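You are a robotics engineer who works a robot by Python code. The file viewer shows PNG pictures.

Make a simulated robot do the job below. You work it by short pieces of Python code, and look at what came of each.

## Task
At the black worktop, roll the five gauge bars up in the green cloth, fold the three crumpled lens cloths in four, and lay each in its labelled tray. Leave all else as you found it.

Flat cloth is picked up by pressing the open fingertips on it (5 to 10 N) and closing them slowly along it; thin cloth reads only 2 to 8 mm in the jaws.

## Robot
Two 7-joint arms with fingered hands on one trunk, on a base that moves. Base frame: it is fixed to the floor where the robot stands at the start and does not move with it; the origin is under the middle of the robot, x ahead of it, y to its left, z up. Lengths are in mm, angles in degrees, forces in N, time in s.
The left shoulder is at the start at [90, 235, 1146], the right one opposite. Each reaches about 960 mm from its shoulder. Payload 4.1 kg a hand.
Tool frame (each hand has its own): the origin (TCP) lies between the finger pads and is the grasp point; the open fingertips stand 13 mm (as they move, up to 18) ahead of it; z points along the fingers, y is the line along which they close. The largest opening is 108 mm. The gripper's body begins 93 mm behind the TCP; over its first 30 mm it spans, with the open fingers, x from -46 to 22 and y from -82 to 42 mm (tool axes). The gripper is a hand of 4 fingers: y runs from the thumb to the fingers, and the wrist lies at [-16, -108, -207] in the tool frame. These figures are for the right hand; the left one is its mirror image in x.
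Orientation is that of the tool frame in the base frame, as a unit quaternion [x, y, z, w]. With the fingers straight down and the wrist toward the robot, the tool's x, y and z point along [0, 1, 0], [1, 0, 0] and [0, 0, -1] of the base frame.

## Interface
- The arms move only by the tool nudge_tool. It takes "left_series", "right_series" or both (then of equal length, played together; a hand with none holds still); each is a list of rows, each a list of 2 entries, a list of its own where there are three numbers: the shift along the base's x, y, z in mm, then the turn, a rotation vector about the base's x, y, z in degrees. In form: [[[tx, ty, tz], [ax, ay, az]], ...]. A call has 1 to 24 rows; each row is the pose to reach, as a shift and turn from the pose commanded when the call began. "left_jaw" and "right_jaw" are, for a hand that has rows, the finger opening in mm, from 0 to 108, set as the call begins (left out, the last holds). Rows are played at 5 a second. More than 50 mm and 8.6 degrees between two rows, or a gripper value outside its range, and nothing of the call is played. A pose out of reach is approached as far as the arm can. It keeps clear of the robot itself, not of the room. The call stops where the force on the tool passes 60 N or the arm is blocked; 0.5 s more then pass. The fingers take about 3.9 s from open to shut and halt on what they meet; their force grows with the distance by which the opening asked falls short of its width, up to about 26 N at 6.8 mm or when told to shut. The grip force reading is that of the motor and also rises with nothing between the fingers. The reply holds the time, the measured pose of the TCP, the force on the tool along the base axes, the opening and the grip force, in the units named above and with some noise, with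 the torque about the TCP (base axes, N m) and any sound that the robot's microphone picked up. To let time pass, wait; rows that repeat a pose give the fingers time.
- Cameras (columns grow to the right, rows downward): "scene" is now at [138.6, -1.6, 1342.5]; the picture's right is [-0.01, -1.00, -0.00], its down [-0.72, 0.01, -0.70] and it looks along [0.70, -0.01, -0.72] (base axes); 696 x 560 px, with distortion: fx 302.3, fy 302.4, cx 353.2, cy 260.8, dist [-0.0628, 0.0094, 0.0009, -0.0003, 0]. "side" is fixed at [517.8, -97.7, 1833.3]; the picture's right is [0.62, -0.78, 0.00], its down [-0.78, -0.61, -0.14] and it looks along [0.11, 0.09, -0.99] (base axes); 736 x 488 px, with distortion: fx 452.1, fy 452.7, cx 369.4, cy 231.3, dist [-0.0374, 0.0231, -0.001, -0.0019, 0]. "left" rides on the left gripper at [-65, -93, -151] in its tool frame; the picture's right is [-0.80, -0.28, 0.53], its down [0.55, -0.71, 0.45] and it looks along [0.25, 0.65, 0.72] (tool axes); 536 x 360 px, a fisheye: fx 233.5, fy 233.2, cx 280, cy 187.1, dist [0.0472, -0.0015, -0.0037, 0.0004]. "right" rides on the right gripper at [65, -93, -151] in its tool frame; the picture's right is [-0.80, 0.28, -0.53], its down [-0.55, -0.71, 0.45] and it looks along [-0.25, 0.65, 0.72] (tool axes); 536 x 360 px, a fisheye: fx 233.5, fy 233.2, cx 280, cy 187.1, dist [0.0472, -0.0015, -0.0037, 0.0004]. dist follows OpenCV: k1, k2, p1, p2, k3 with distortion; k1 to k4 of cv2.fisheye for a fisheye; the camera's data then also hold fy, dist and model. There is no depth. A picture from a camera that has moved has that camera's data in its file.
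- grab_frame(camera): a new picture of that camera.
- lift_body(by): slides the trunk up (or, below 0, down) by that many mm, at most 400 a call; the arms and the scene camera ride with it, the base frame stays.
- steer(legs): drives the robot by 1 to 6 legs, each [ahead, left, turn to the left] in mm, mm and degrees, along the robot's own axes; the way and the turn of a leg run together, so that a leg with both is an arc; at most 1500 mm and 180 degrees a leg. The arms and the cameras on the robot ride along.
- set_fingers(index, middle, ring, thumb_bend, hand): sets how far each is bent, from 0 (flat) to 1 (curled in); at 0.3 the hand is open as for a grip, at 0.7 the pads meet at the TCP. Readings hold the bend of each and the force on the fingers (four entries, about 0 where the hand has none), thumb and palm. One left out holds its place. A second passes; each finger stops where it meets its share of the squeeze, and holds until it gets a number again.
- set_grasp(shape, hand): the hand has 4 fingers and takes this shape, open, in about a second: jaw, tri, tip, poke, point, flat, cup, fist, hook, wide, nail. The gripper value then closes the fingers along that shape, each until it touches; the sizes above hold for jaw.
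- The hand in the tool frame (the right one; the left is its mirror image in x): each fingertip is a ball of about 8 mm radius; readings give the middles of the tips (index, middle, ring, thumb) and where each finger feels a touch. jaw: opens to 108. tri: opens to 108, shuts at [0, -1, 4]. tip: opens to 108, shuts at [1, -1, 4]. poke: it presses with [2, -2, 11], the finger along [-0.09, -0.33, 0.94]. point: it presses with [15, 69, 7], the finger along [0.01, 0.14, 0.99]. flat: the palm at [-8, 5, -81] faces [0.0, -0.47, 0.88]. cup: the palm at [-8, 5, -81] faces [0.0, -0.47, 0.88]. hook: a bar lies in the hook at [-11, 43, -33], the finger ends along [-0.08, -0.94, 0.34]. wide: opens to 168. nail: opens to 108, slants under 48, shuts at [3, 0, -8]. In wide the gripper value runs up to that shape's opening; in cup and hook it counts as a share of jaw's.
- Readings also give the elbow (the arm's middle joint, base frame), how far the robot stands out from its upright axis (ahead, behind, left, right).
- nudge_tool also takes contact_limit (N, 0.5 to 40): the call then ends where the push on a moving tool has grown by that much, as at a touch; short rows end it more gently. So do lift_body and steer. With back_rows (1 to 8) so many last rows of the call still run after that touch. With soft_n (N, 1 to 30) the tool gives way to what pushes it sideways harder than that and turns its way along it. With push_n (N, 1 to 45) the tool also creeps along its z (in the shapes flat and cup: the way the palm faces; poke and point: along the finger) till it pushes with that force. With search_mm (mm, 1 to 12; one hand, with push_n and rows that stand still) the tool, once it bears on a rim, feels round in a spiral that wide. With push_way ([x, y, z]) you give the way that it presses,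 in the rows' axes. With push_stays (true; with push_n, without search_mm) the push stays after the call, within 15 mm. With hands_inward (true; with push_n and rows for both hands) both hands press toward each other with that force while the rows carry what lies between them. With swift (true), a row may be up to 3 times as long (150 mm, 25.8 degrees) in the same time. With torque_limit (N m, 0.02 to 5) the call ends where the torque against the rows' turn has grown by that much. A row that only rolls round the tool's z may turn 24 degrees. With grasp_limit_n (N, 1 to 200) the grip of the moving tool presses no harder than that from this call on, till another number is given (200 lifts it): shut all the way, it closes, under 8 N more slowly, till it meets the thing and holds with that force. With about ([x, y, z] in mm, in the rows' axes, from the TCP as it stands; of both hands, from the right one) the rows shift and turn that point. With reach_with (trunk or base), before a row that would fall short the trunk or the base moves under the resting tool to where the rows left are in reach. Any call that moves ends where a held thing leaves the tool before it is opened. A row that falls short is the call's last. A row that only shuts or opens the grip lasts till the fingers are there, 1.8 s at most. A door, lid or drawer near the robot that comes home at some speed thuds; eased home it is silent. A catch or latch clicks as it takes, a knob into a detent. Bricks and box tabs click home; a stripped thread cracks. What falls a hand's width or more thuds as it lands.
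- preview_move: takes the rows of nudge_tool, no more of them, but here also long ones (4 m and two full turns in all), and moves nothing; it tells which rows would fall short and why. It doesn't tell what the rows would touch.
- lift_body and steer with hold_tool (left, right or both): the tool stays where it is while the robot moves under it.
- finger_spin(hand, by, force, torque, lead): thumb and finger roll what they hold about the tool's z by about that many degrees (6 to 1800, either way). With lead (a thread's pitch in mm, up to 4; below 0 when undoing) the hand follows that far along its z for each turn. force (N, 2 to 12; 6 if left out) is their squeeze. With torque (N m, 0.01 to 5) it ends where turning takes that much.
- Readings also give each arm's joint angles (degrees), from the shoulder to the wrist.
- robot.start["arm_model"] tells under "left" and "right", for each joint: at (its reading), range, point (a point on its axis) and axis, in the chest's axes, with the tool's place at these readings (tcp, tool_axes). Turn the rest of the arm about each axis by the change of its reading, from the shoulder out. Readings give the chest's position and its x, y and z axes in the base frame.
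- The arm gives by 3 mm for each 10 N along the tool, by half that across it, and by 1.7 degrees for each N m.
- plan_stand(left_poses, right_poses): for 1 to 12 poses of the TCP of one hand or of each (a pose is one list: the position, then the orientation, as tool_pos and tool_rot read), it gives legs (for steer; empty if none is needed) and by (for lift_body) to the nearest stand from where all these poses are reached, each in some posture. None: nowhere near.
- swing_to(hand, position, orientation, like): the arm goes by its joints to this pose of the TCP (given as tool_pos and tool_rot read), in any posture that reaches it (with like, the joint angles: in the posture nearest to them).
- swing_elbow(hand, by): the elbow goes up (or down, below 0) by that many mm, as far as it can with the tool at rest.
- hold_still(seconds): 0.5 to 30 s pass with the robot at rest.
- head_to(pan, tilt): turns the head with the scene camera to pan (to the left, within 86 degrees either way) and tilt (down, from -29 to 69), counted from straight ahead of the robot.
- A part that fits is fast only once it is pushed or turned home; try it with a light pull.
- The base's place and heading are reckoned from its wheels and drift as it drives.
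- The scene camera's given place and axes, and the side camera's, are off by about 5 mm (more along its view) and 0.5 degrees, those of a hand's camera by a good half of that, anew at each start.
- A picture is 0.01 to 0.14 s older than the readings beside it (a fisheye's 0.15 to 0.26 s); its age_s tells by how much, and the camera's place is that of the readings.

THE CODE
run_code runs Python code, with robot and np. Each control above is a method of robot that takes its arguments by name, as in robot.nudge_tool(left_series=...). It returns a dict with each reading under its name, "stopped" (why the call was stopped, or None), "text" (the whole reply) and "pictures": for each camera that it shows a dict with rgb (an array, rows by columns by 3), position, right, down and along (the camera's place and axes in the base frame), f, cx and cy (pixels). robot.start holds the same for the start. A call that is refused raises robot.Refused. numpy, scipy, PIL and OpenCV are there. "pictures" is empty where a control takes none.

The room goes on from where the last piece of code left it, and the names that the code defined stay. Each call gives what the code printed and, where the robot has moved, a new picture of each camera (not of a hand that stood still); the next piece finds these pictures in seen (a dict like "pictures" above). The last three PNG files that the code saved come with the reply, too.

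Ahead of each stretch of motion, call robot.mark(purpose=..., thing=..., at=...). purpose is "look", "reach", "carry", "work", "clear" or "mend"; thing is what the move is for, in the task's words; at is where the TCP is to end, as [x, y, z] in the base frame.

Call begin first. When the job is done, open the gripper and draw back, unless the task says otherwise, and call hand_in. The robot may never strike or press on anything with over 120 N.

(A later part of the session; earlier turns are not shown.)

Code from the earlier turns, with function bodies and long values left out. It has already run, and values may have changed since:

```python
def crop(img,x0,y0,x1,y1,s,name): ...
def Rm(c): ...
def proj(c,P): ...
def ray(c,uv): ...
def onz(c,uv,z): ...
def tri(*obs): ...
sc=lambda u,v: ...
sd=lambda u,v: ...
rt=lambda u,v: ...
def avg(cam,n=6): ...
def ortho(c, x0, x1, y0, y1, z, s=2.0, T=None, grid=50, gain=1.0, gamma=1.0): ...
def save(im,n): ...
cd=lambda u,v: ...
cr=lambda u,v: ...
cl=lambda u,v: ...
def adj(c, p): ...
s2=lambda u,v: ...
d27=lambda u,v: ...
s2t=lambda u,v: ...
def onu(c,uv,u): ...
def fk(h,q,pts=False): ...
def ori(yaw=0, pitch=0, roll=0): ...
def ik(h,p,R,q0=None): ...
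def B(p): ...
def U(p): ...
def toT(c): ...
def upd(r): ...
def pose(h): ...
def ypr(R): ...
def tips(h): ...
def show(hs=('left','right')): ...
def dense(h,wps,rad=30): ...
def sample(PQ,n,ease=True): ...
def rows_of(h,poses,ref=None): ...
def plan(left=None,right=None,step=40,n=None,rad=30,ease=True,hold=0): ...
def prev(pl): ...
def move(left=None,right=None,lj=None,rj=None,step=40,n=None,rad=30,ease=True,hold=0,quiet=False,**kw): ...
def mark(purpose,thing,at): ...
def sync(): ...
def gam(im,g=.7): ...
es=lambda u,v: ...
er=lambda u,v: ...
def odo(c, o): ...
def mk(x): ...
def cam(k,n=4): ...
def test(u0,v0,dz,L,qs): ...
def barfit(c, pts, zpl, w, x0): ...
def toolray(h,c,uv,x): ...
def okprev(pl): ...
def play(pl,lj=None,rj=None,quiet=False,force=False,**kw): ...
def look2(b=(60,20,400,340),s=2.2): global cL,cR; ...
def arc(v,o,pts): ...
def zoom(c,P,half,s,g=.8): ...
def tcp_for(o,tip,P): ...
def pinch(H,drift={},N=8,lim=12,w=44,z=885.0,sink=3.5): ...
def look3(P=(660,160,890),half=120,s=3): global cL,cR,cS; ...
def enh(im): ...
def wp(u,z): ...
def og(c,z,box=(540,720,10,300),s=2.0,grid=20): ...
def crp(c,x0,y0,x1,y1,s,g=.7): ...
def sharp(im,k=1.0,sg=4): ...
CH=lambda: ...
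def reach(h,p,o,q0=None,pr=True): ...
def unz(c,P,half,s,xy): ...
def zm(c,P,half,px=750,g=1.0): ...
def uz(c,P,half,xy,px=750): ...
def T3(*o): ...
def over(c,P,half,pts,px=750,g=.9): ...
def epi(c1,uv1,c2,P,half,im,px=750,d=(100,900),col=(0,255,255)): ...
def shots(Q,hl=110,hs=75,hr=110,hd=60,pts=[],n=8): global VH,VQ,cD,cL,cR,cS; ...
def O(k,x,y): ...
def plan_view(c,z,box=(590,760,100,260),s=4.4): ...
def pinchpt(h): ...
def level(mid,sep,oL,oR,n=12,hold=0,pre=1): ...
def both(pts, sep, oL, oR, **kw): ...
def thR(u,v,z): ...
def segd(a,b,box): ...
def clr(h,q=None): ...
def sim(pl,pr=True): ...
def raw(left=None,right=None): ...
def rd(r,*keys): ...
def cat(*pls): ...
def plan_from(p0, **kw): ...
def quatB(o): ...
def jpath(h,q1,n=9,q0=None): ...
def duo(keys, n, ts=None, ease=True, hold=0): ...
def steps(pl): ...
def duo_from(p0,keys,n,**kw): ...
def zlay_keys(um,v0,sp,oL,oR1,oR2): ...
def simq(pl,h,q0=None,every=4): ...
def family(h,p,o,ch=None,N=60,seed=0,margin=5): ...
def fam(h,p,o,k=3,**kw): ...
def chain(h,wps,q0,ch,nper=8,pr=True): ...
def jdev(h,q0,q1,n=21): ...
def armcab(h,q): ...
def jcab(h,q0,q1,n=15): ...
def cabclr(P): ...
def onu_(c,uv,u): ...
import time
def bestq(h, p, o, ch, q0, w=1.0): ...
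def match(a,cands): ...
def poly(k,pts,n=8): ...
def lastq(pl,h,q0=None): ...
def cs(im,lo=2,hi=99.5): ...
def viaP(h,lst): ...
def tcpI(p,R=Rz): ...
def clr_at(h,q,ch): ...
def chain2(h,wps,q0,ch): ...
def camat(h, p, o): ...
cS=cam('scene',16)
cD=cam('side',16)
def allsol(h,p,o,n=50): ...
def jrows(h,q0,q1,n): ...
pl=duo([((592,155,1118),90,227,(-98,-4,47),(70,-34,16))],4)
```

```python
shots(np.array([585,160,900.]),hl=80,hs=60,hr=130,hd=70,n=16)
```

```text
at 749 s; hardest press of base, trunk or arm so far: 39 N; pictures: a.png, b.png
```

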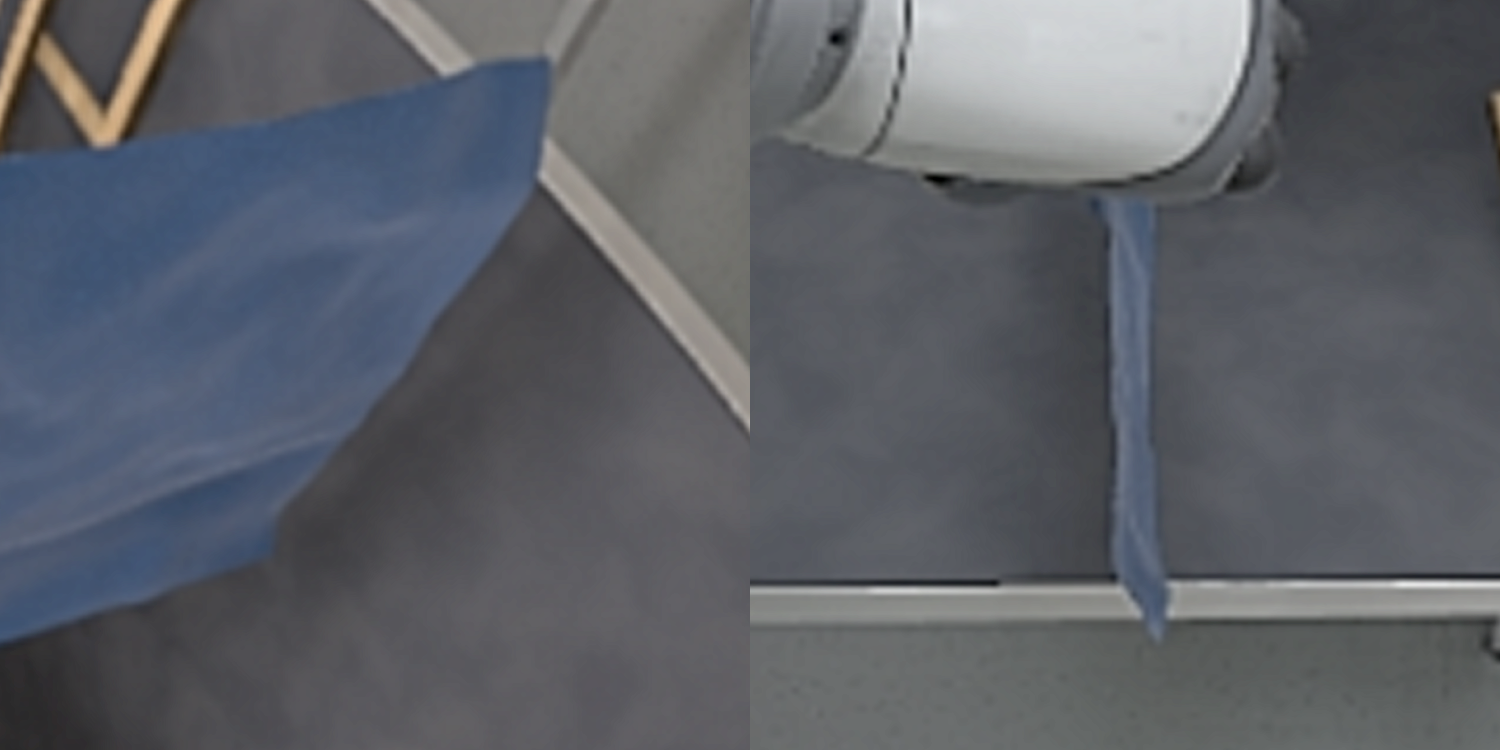

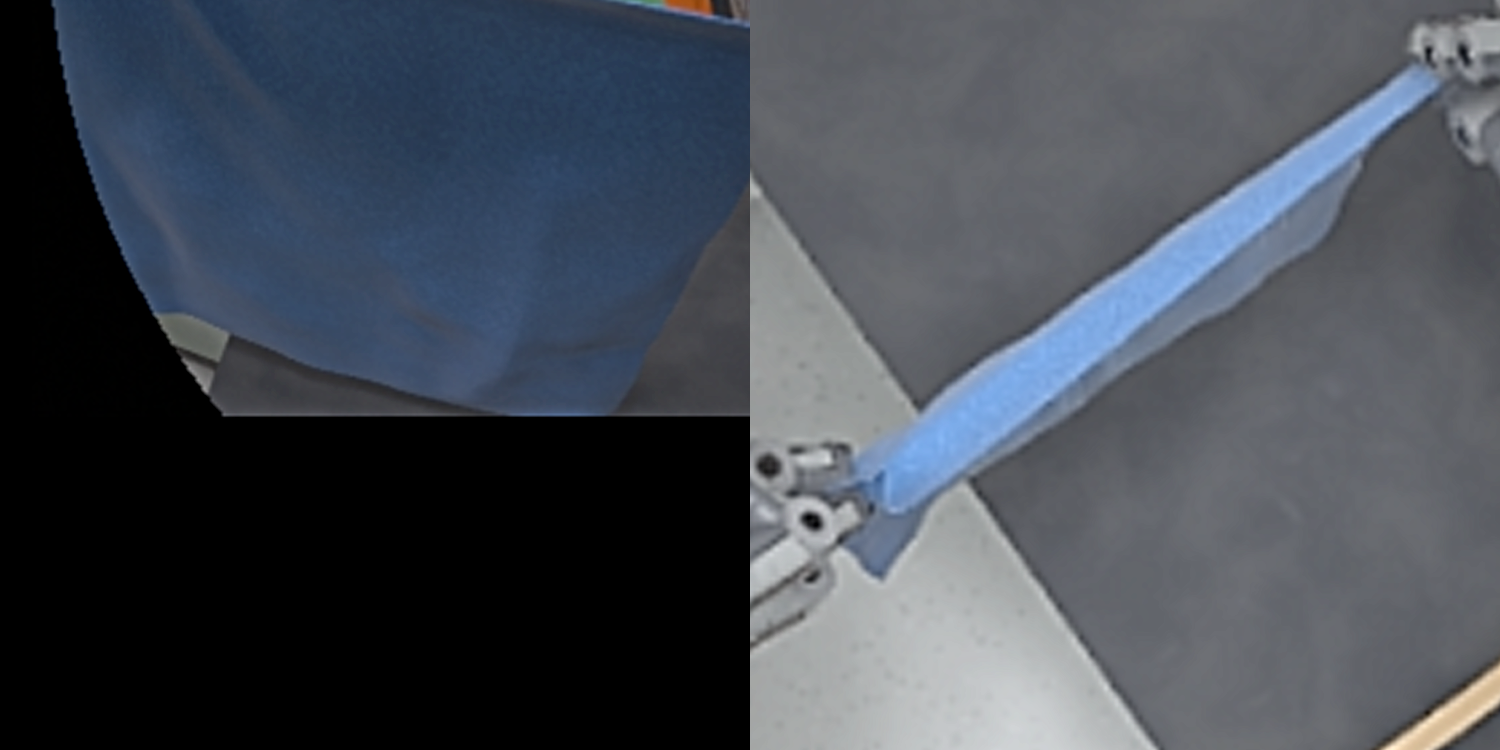

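```python
NB=T3(O('L',549,58),O('S',1160,640),O('D',882,578))
FB=T3(O('L',273,555),O('D',1362,155))
FB=T3(O('L',273,555),O('S',1092,205))
HD=poly('D',[(882,578),(925,520),(980,470),(1140,370),(1240,300),(1325,237),(1362,160)])
HR=poly('R',[(160,313),(230,335),(320,370),(500,412)])
for p in [(540,175),(480,260),(420,340),(360,415),(290,505)]: print(p,match(O('L',*p),HD),match(O('L',*p),HR))
print(np.linalg.norm(NB-FB))
```

```text
[462.6 149.5 902. ] [1.6 1.  1.3]
[713.2 173.8 876.2] [6.7 6.7]
[695.9 172.1 886.5] [0.2 0.2]
(540, 175) (array([496.2, 160.6, 890.5]), np.float64(0.6), 10) (array([493.6, 160.8, 893.4]), np.float64(0.7), 3)
(480, 260) (array([527.2, 162.5, 895.8]), np.float64(0.1), 17) (array([531. , 161.2, 891.4]), np.float64(0.8), 11)
(420, 340) (array([572.7, 160. , 886.7]), np.float64(1.0), 22) (array([569.3, 160.7, 890.1]), np.float64(0.1), 17)
(360, 415) (array([615.9, 159.4, 885. ]), np.float64(0.5), 28) (array([610.8, 161. , 889.9]), np.float64(0.1), 21)
(290, 505) (array([678. , 160.6, 881.1]), np.float64(0.2), 39) (array([637.9, 163.2, 905. ]), np.float64(11.5), 23)
234.8633336143948
at 749 s; hardest press of base, trunk or arm so far: 39 N; pictures: none, as the robot has not moved
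```

```python
oL=(-96,-6,44); oR=(66,-37,16)
dv=np.array([-224,0,-5.])
keys=[((606,150,1107),dv,224,(-97,-5,45),(67,-37,16)),((607,165,1101),dv,224,oL,oR),((607,190,1098),dv,224,oL,oR),((607,232,1070),dv,224,oL,oR),((606,284,1014),90,224,oL,oR),((605,332,962),90,224,oL,oR)]
pl=duo(keys,20,ts=[28,52,84,135,213,285])
sim(pl); print(lastq(pl,'left'),okprev(pl)); steps(pl)
for a,b in list(zip(pl['left'],pl['right'])): print(a[0].round(),b[0].round())
```

```text
left min shelf clearance of arm axis 330 ik err 0 end q [  69   78 -100  120  -59   -4   83] elbow [ 235.  732. 1264.] lowest elbow 1264
right min shelf clearance of arm axis 91 ik err 0 end q [  86    5 -112   14 -151  -55  -86] elbow [ 405.   31. 1188.] lowest elbow 1188
(array([  69.,   78., -100.,  120.,  -59.,   -4.,   83.]), 241, 0, array([ 235.,  732., 1264.])) True
left max step 18 deg 1.0
right max step 18 deg 1.7
[ 483.  151. 1115.] [ 712.  150. 1119.]
[ 490.  150. 1110.] [ 717.  148. 1115.]
[ 492.  151. 1106.] [ 719.  150. 1111.]
[ 492.  161. 1102.] [ 719.  160. 1108.]
[ 492.  172. 1100.] [ 719.  170. 1106.]
[ 492.  184. 1099.] [ 719.  183. 1105.]
[ 492.  197. 1096.] [ 719.  195. 1102.]
[ 492.  211. 1088.] [ 719.  209. 1093.]
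[ 492.  224. 1076.] [ 719.  223. 1082.]
[ 492.  237. 1066.] [ 719.  236. 1071.]
[ 492.  249. 1055.] [ 719.  247. 1059.]
[ 492.  259. 1043.] [ 719.  258. 1047.]
[ 491.  270. 1032.] [ 719.  269. 1034.]
[ 491.  280. 1021.] [ 718.  279. 1021.]
[ 491.  290. 1010.] [ 718.  289. 1010.]
[491. 300. 999.] [ 718.  299. 1000.]
[491. 309. 989.] [718. 308. 990.]
[490. 317. 980.] [718. 316. 981.]
[490. 325. 972.] [718. 324. 973.]
[490. 332. 965.] [717. 330. 966.]
at 749 s; hardest press of base, trunk or arm so far: 39 N; pictures: scene, side
```

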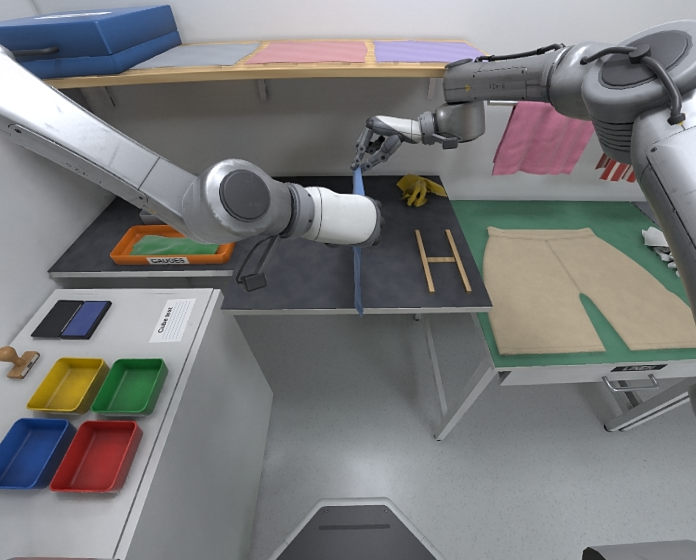

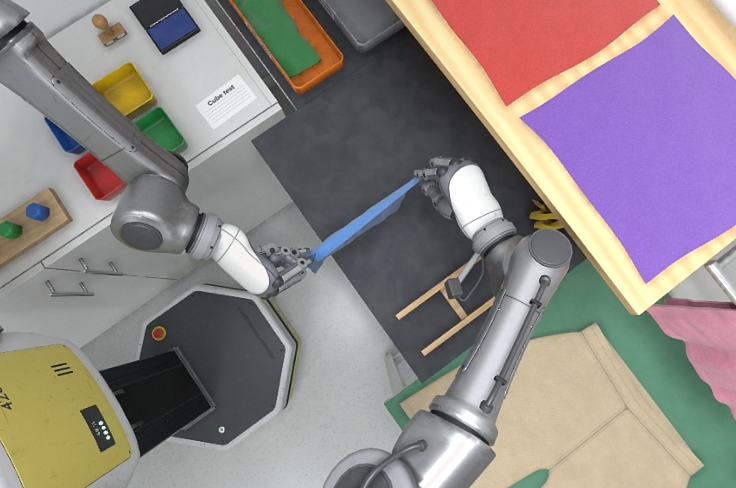

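```python
mark('work','blue lens cloth',(717,330,966))
r=play(pl)
time.sleep(2)
shots(np.array([600,255,890.]),hl=150,hs=85,hr=150,hd=85,n=8)
save(np.hstack([ortho(cD,450,760,130,380,874,s=2.4,grid=25,gamma=.8),ortho(cS,450,760,130,380,874,s=2.4,grid=25,gamma=.8)]),'c.png')
```

```text
left joints allow a turn about the tool's z of: [250.0, -190.0]|right joints allow a turn about the tool's z of: [70.0, 0.0]|hardest press of base, trunk or arm so far: 39 N
left p [489.3 331.7 964.8] ypr [-96.2  -6.2  43.8] F [0.8 1.8 2.3] w 0.0 g 11.4 ff [0.0, 0.0, 0.0, 0.0, 0.1, 0.0] q [  70   78 -100  121  -56   -5   80] elb [ 231.  732. 1265.]
right p [718.8 332.1 964.8] ypr [ 66.  -37.1  16.3] F [-1.   1.6 -1.1] w 0.0 g 12.1 ff [0.0, 0.0, 0.0, 0.0, 0.1, 0.0] q [  88    7 -116   18 -145  -53  -88] elb [ 409.   21. 1198.]
at 754 s; hardest press of base, trunk or arm so far: 39 N; pictures: scene, right, left, side, a.png, b.png, c.png
```

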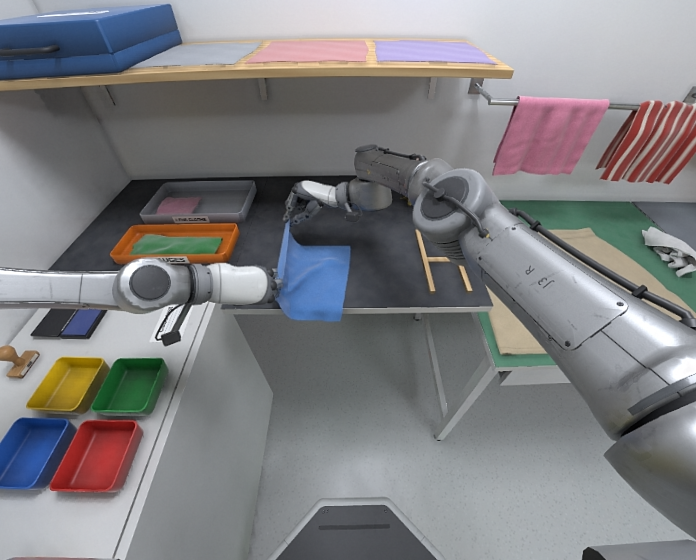

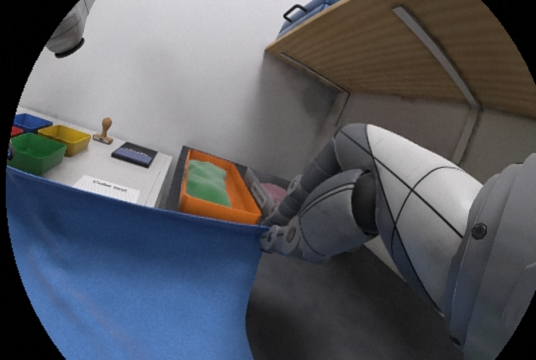

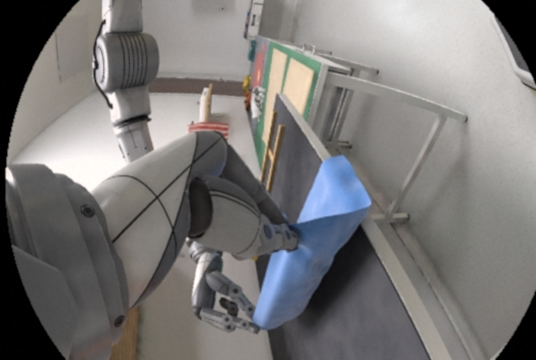

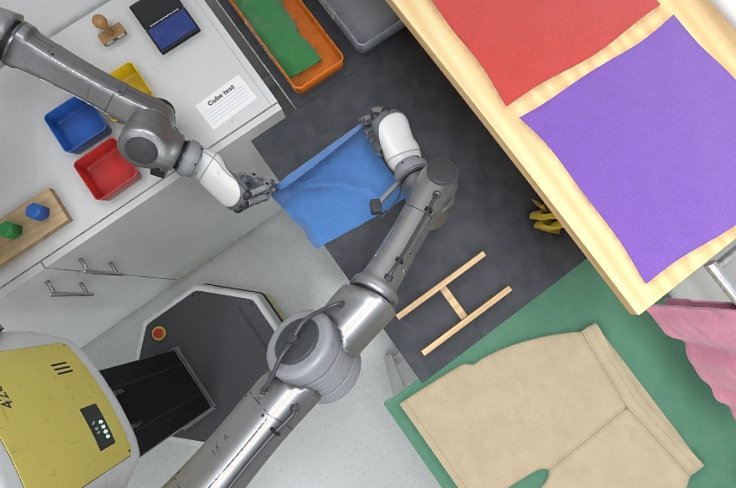

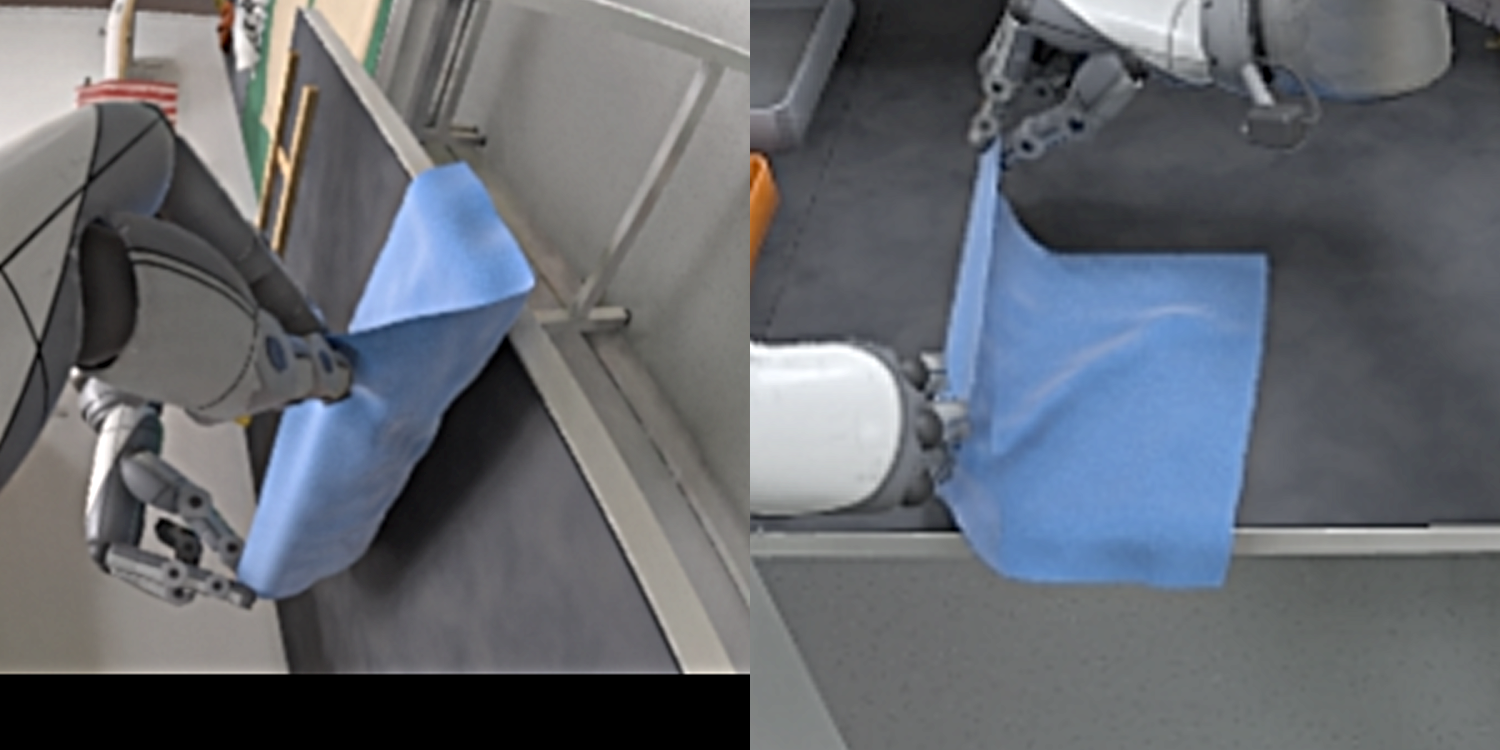

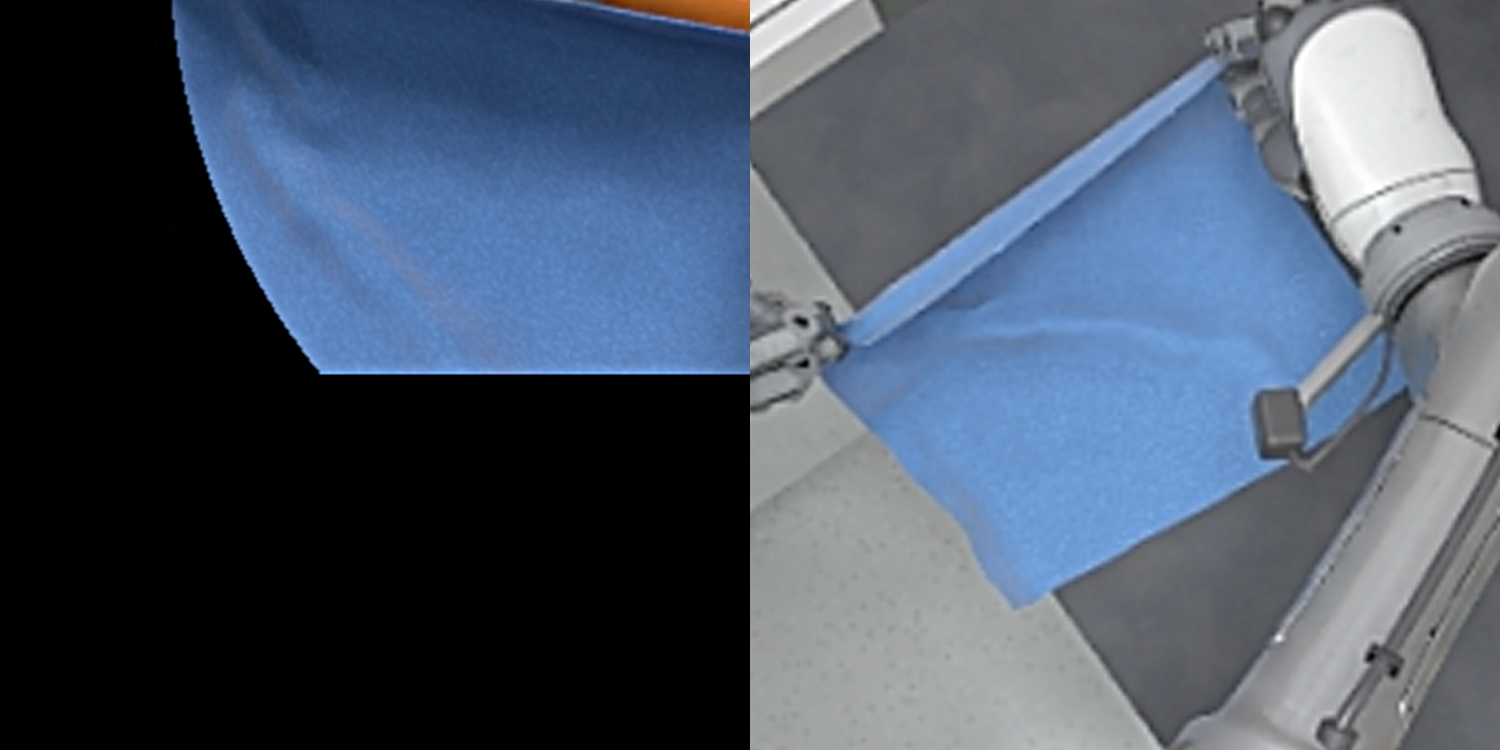

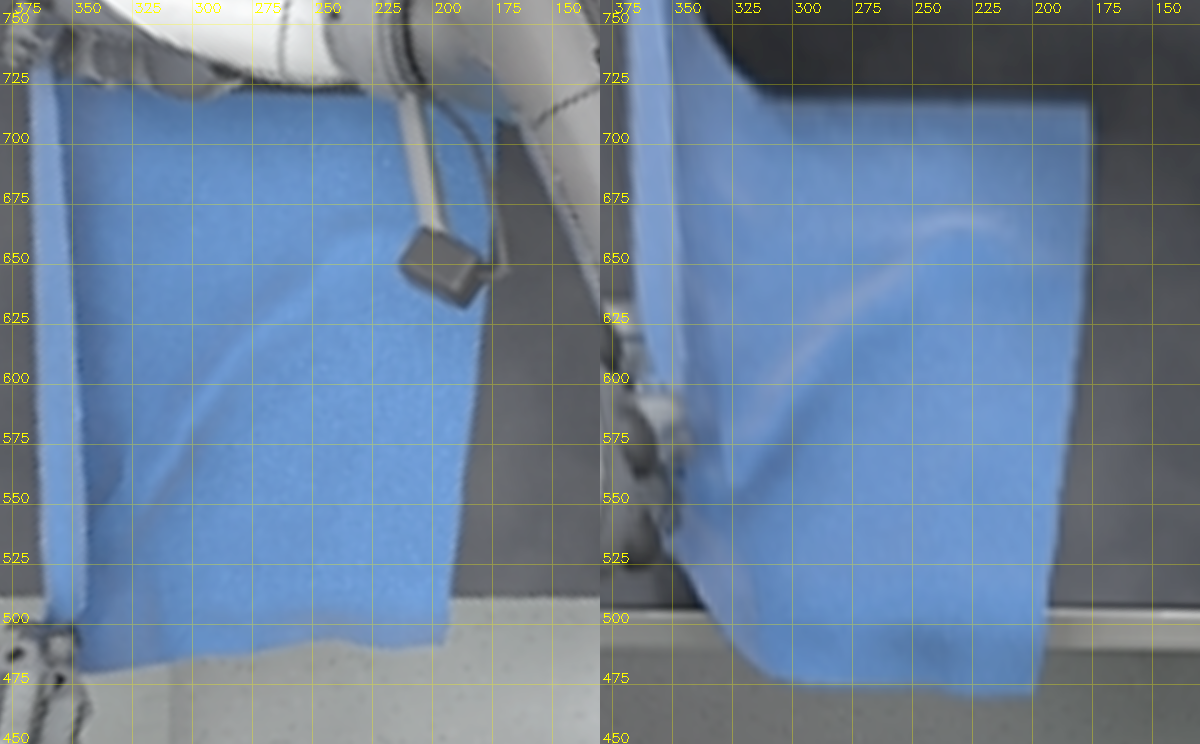

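```python
def dvs(s,dz=0): return np.array([-222,s,dz])
keys=[((603,306,968),dvs(6),224,(-96,-2,43),(66,-37,16)),((600,264,960),dvs(14),224,(-96,4,42),(66,-37,16)),((599,231,932),dvs(20),224,(-96,10,41),(65,-37,15)),((598,214,908),dvs(23),224,(-96,13,40),(65,-37,14))]
pl=duo(keys,11,ts=[27,70,113,142])
sim(pl); print(lastq(pl,'left'),okprev(pl))
mark('work','blue lens cloth',(709,190,894))
r=play(pl)
time.sleep(2)
shots(np.array([600,245,885.]),hl=150,hs=80,hr=150,hd=75,n=8)
save(np.hstack([ortho(cD,450,760,130,380,876,s=2.4,grid=25,gamma=.8),ortho(cS,450,760,130,380,876,s=2.4,grid=25,gamma=.8)]),'c.png')
```

```text
left min shelf clearance of arm axis 364 ik err 0 end q [ 104   41 -141  124  -18  -35   68] elbow [ 391.  513. 1362.] lowest elbow 1286
right min shelf clearance of arm axis 217 ik err 0 end q [  83   22 -116   33 -142  -54 -101] elbow [ 418.  -83. 1196.] lowest elbow 1196
(array([ 104.,   41., -141.,  124.,  -18.,  -35.,   68.]), 254, 0, array([ 391.,  513., 1362.])) True
left joints allow a turn about the tool's z of: [40.0, -180.0]|right joints allow a turn about the tool's z of: [170.0, -10.0]|hardest press of base, trunk or arm so far: 39 N
left p [483.8 224.2 911.4] ypr [-96.2  12.8  40. ] F [ 1.  -1.4  3.4] w 0.0 g 11.8 ff [0.0, 0.0, 0.0, 0.0, 0.0, 0.1] q [  98   46 -133  126  -10  -36   54] elb [ 381.  549. 1334.]
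right p [709.7 200.9 911.4] ypr [ 64.8 -37.2  14.1] F [ 0.1  2.2 -0.2] w 0.0 g 12.2 ff [0.0, 0.0, 0.0, 0.1, 0.0, 0.0] q [  84   24 -116   37 -141  -52 -103] elb [ 419.  -93. 1204.]
at 758 s; hardest press of base, trunk or arm so far: 39 N; pictures: scene, right, left, side, a.png, b.png, c.png
```

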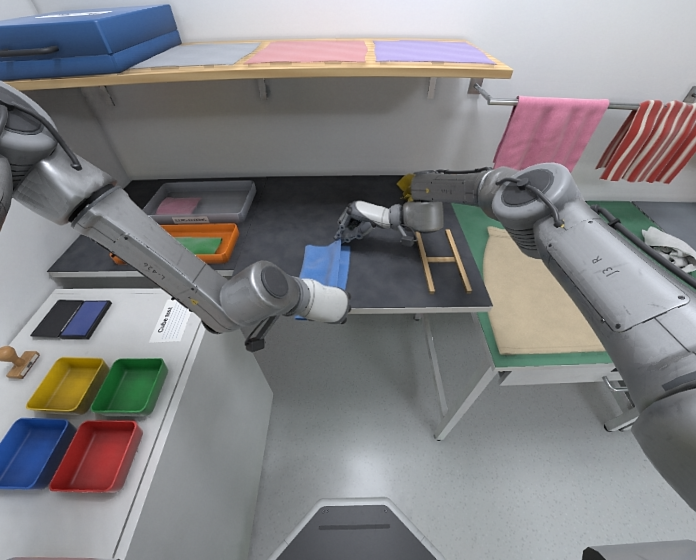

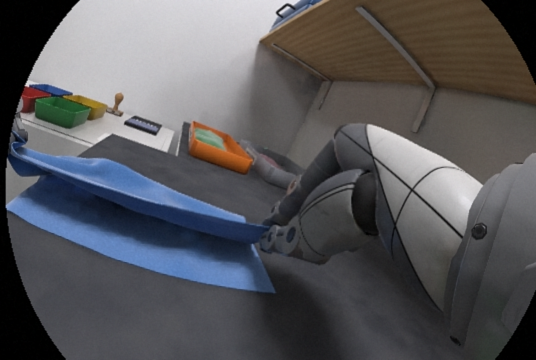

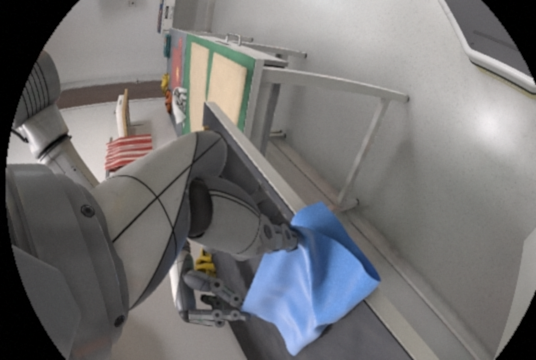

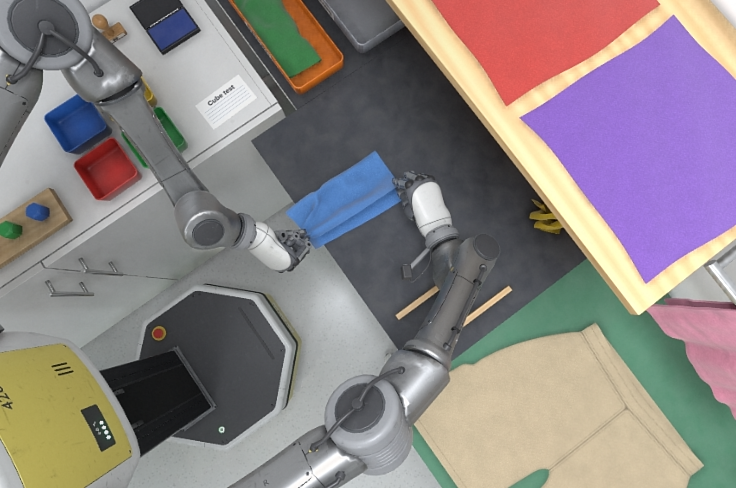

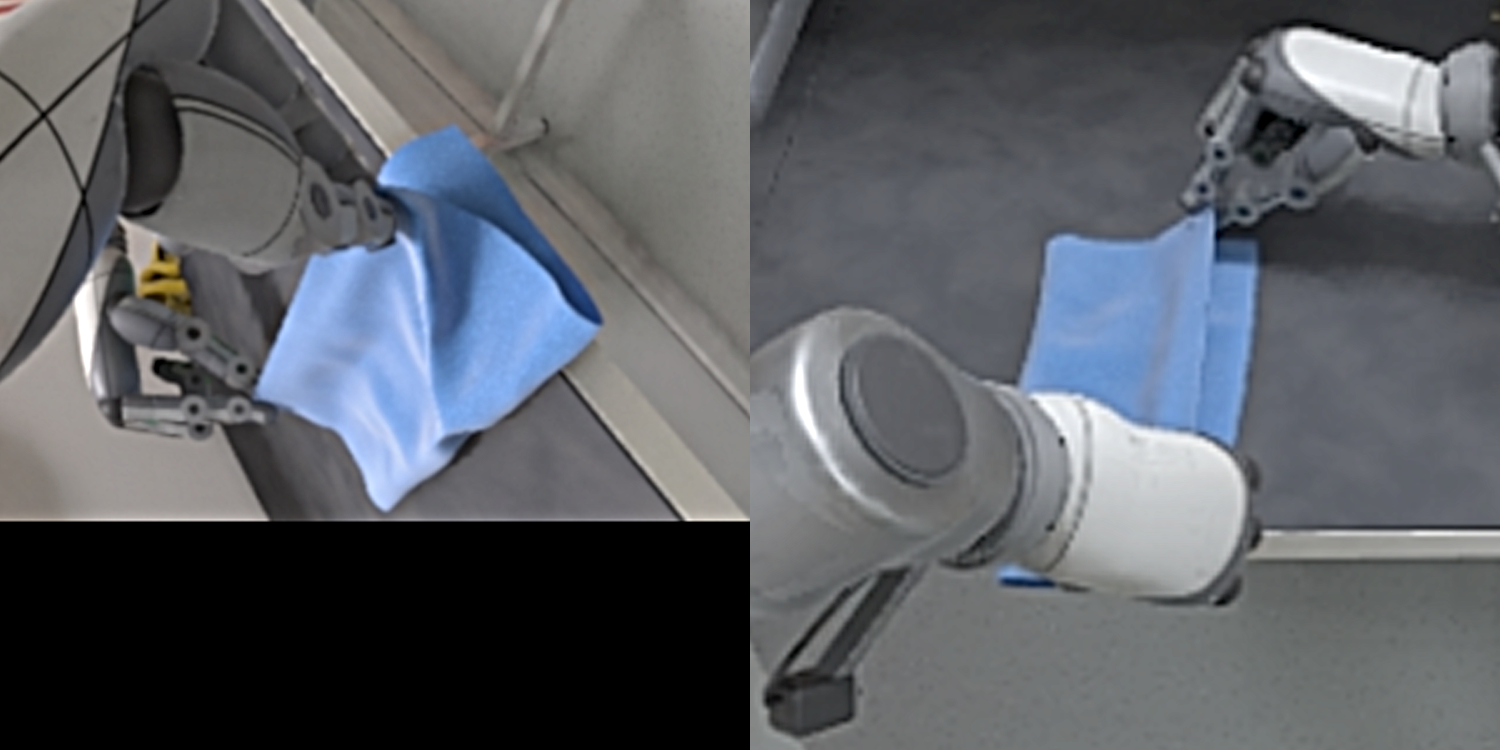

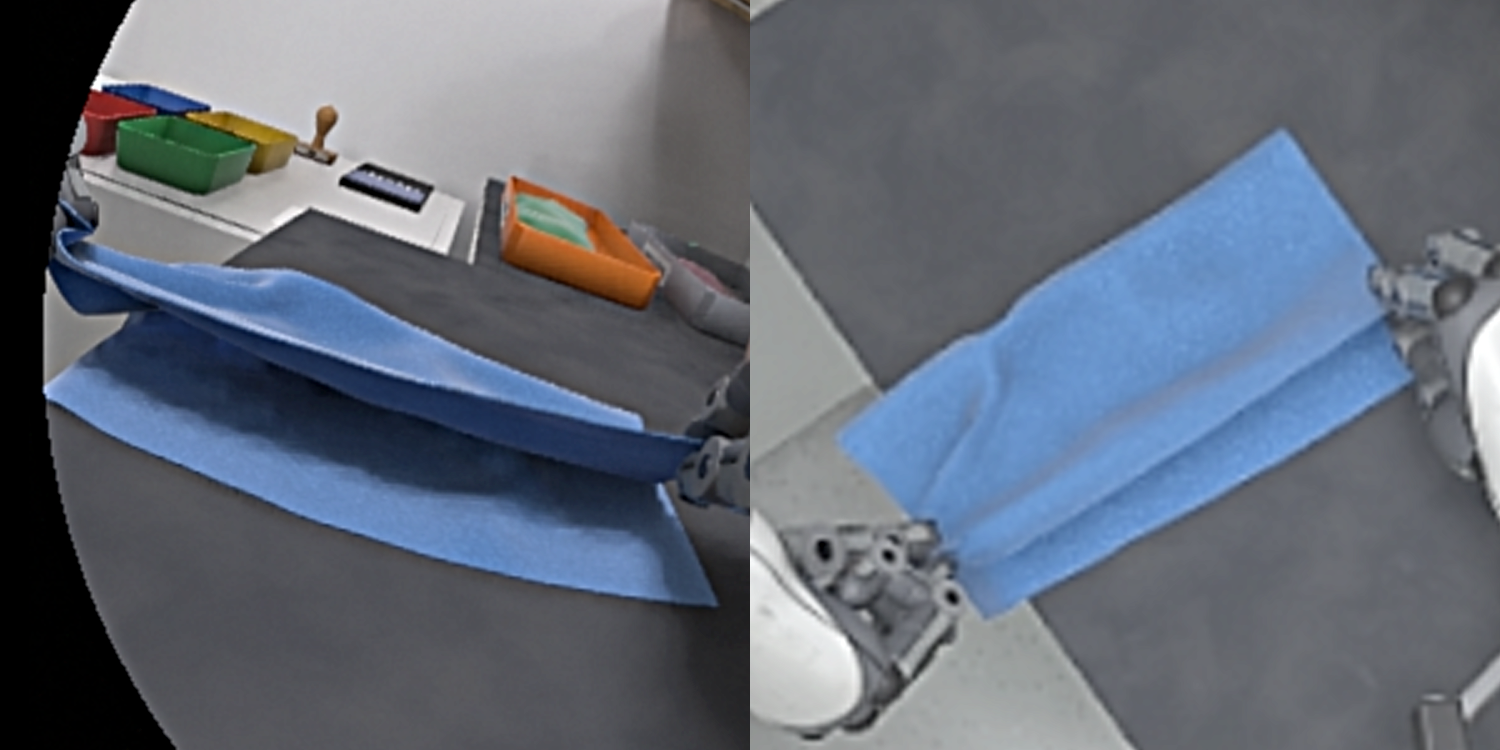

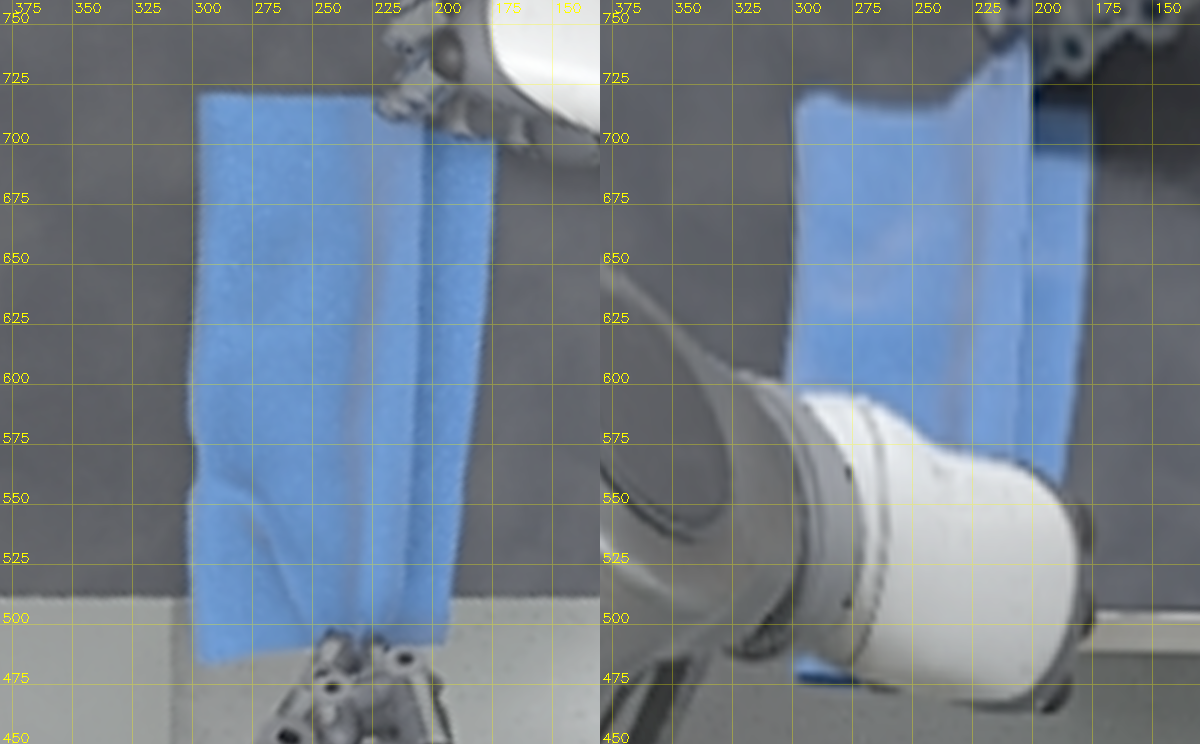

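```python
A=T3(O('L',601,322),O('D',837,440)); Bn=T3(O('L',458,127),O('D',985,617),O('R',45,393))
print(np.linalg.norm(A-Bn),np.linalg.norm(A-pinchpt('left')),pinchpt('left'))
shots(np.array([495,245,885.]),hl=75,hs=40,hr=55,hd=36,n=16)
```

```text
[483.3 298.6 864.6] [0. 0.]
[489.4 204.5 854.6] [6.8 5.6 8.7]
94.82996413227363 85.05299943612312 [486.6 225.5 908. ]
at 758 s; hardest press of base, trunk or arm so far: 39 N; pictures: a.png, b.png
```

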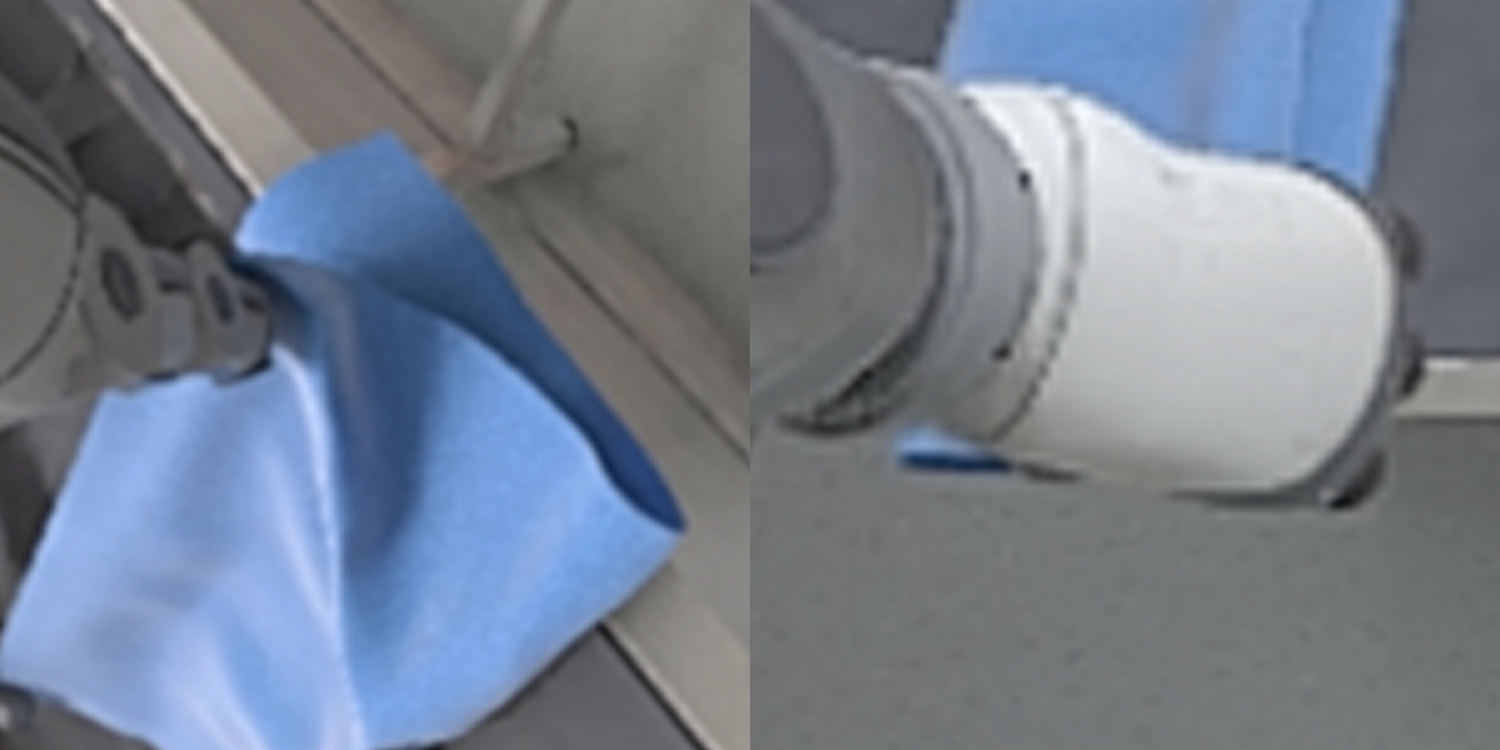

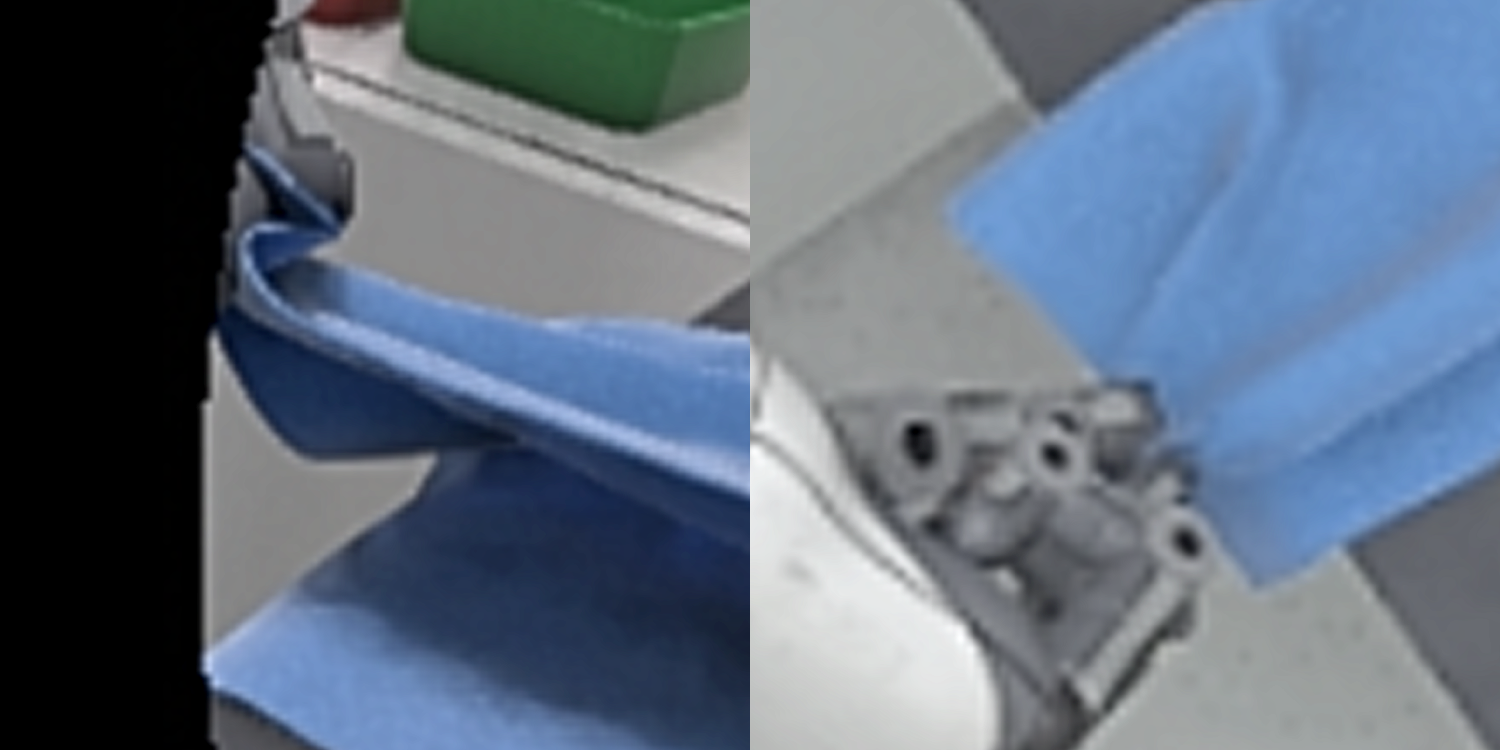

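```python
def LR(pL,pR,oL,oR):
    pL=np.array(pL,float); pR=np.array(pR,float); d=pL-pR
    return ((pL+pR)/2,d,np.linalg.norm(d),oL,oR)
oR=(65,-37,15)
keys=[LR((488,255,940),(710,230,940),(-96,8,41),oR),LR((490,305,964),(712,280,964),(-96,0,42),oR),LR((492,345,953),(713,316,964),(-96,-6,43),oR),LR((493,362,937),(714,330,958),(-96,-10,43),oR)]
print([round(k[2]) for k in keys])
pl=duo(keys,11,ts=[44,100,142,165])
sim(pl); print(lastq(pl,'left'),okprev(pl))
mark('mend','blue lens cloth',(714,330,962))
r=play(pl)
time.sleep(1)
shots(np.array([600,265,885.]),hl=150,hs=80,hr=150,hd=75,n=8)
save(np.hstack([ortho(cD,450,760,150,400,874,s=2.4,grid=25,gamma=.8),ortho(cS,450,760,150,400,874,s=2.4,grid=25,gamma=.8)]),'c.png')
```

```text
[223, 223, 223, 224]
left min shelf clearance of arm axis 378 ik err 0 end q [ 41  78 -74 118 -35   3  51] elbow [ 178.  757. 1188.] lowest elbow 1188
right min shelf clearance of arm axis 220 ik err 0 end q [  88    9 -116   24 -143  -49  -91] elbow [ 413.    9. 1207.] lowest elbow 1203
(array([ 41.,  78., -74., 118., -35.,   3.,  51.]), 194, 0, array([ 178.,  757., 1188.])) True
left joints allow a turn about the tool's z of: [240.0, -170.0]|right joints allow a turn about the tool's z of: [70.0, 0.0]|hardest press of base, trunk or arm so far: 39 N
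left p [489.9 362.4 939.9] ypr [-96.1 -10.2  42.9] F [0.2 1.7 3.2] w 0.0 g 12.0 ff [0.0, 0.1, 0.0, 0.0, 0.0, 0.0] q [ 42  78 -74 118 -37   4  53] elb [ 173.  758. 1188.]
right p [713.8 328.9 961.6] ypr [ 65.  -37.   14.9] F [ 0.3  3.2 -0.1] w 0.0 g 12.0 ff [0.0, 0.0, 0.1, 0.0, 0.0, 0.0] q [  90   11 -116   29 -142  -47  -93] elb [ 417.   -3. 1218.]
at 761 s; hardest press of base, trunk or arm so far: 39 N; pictures: scene, right, left, side, a.png, b.png, c.png
```

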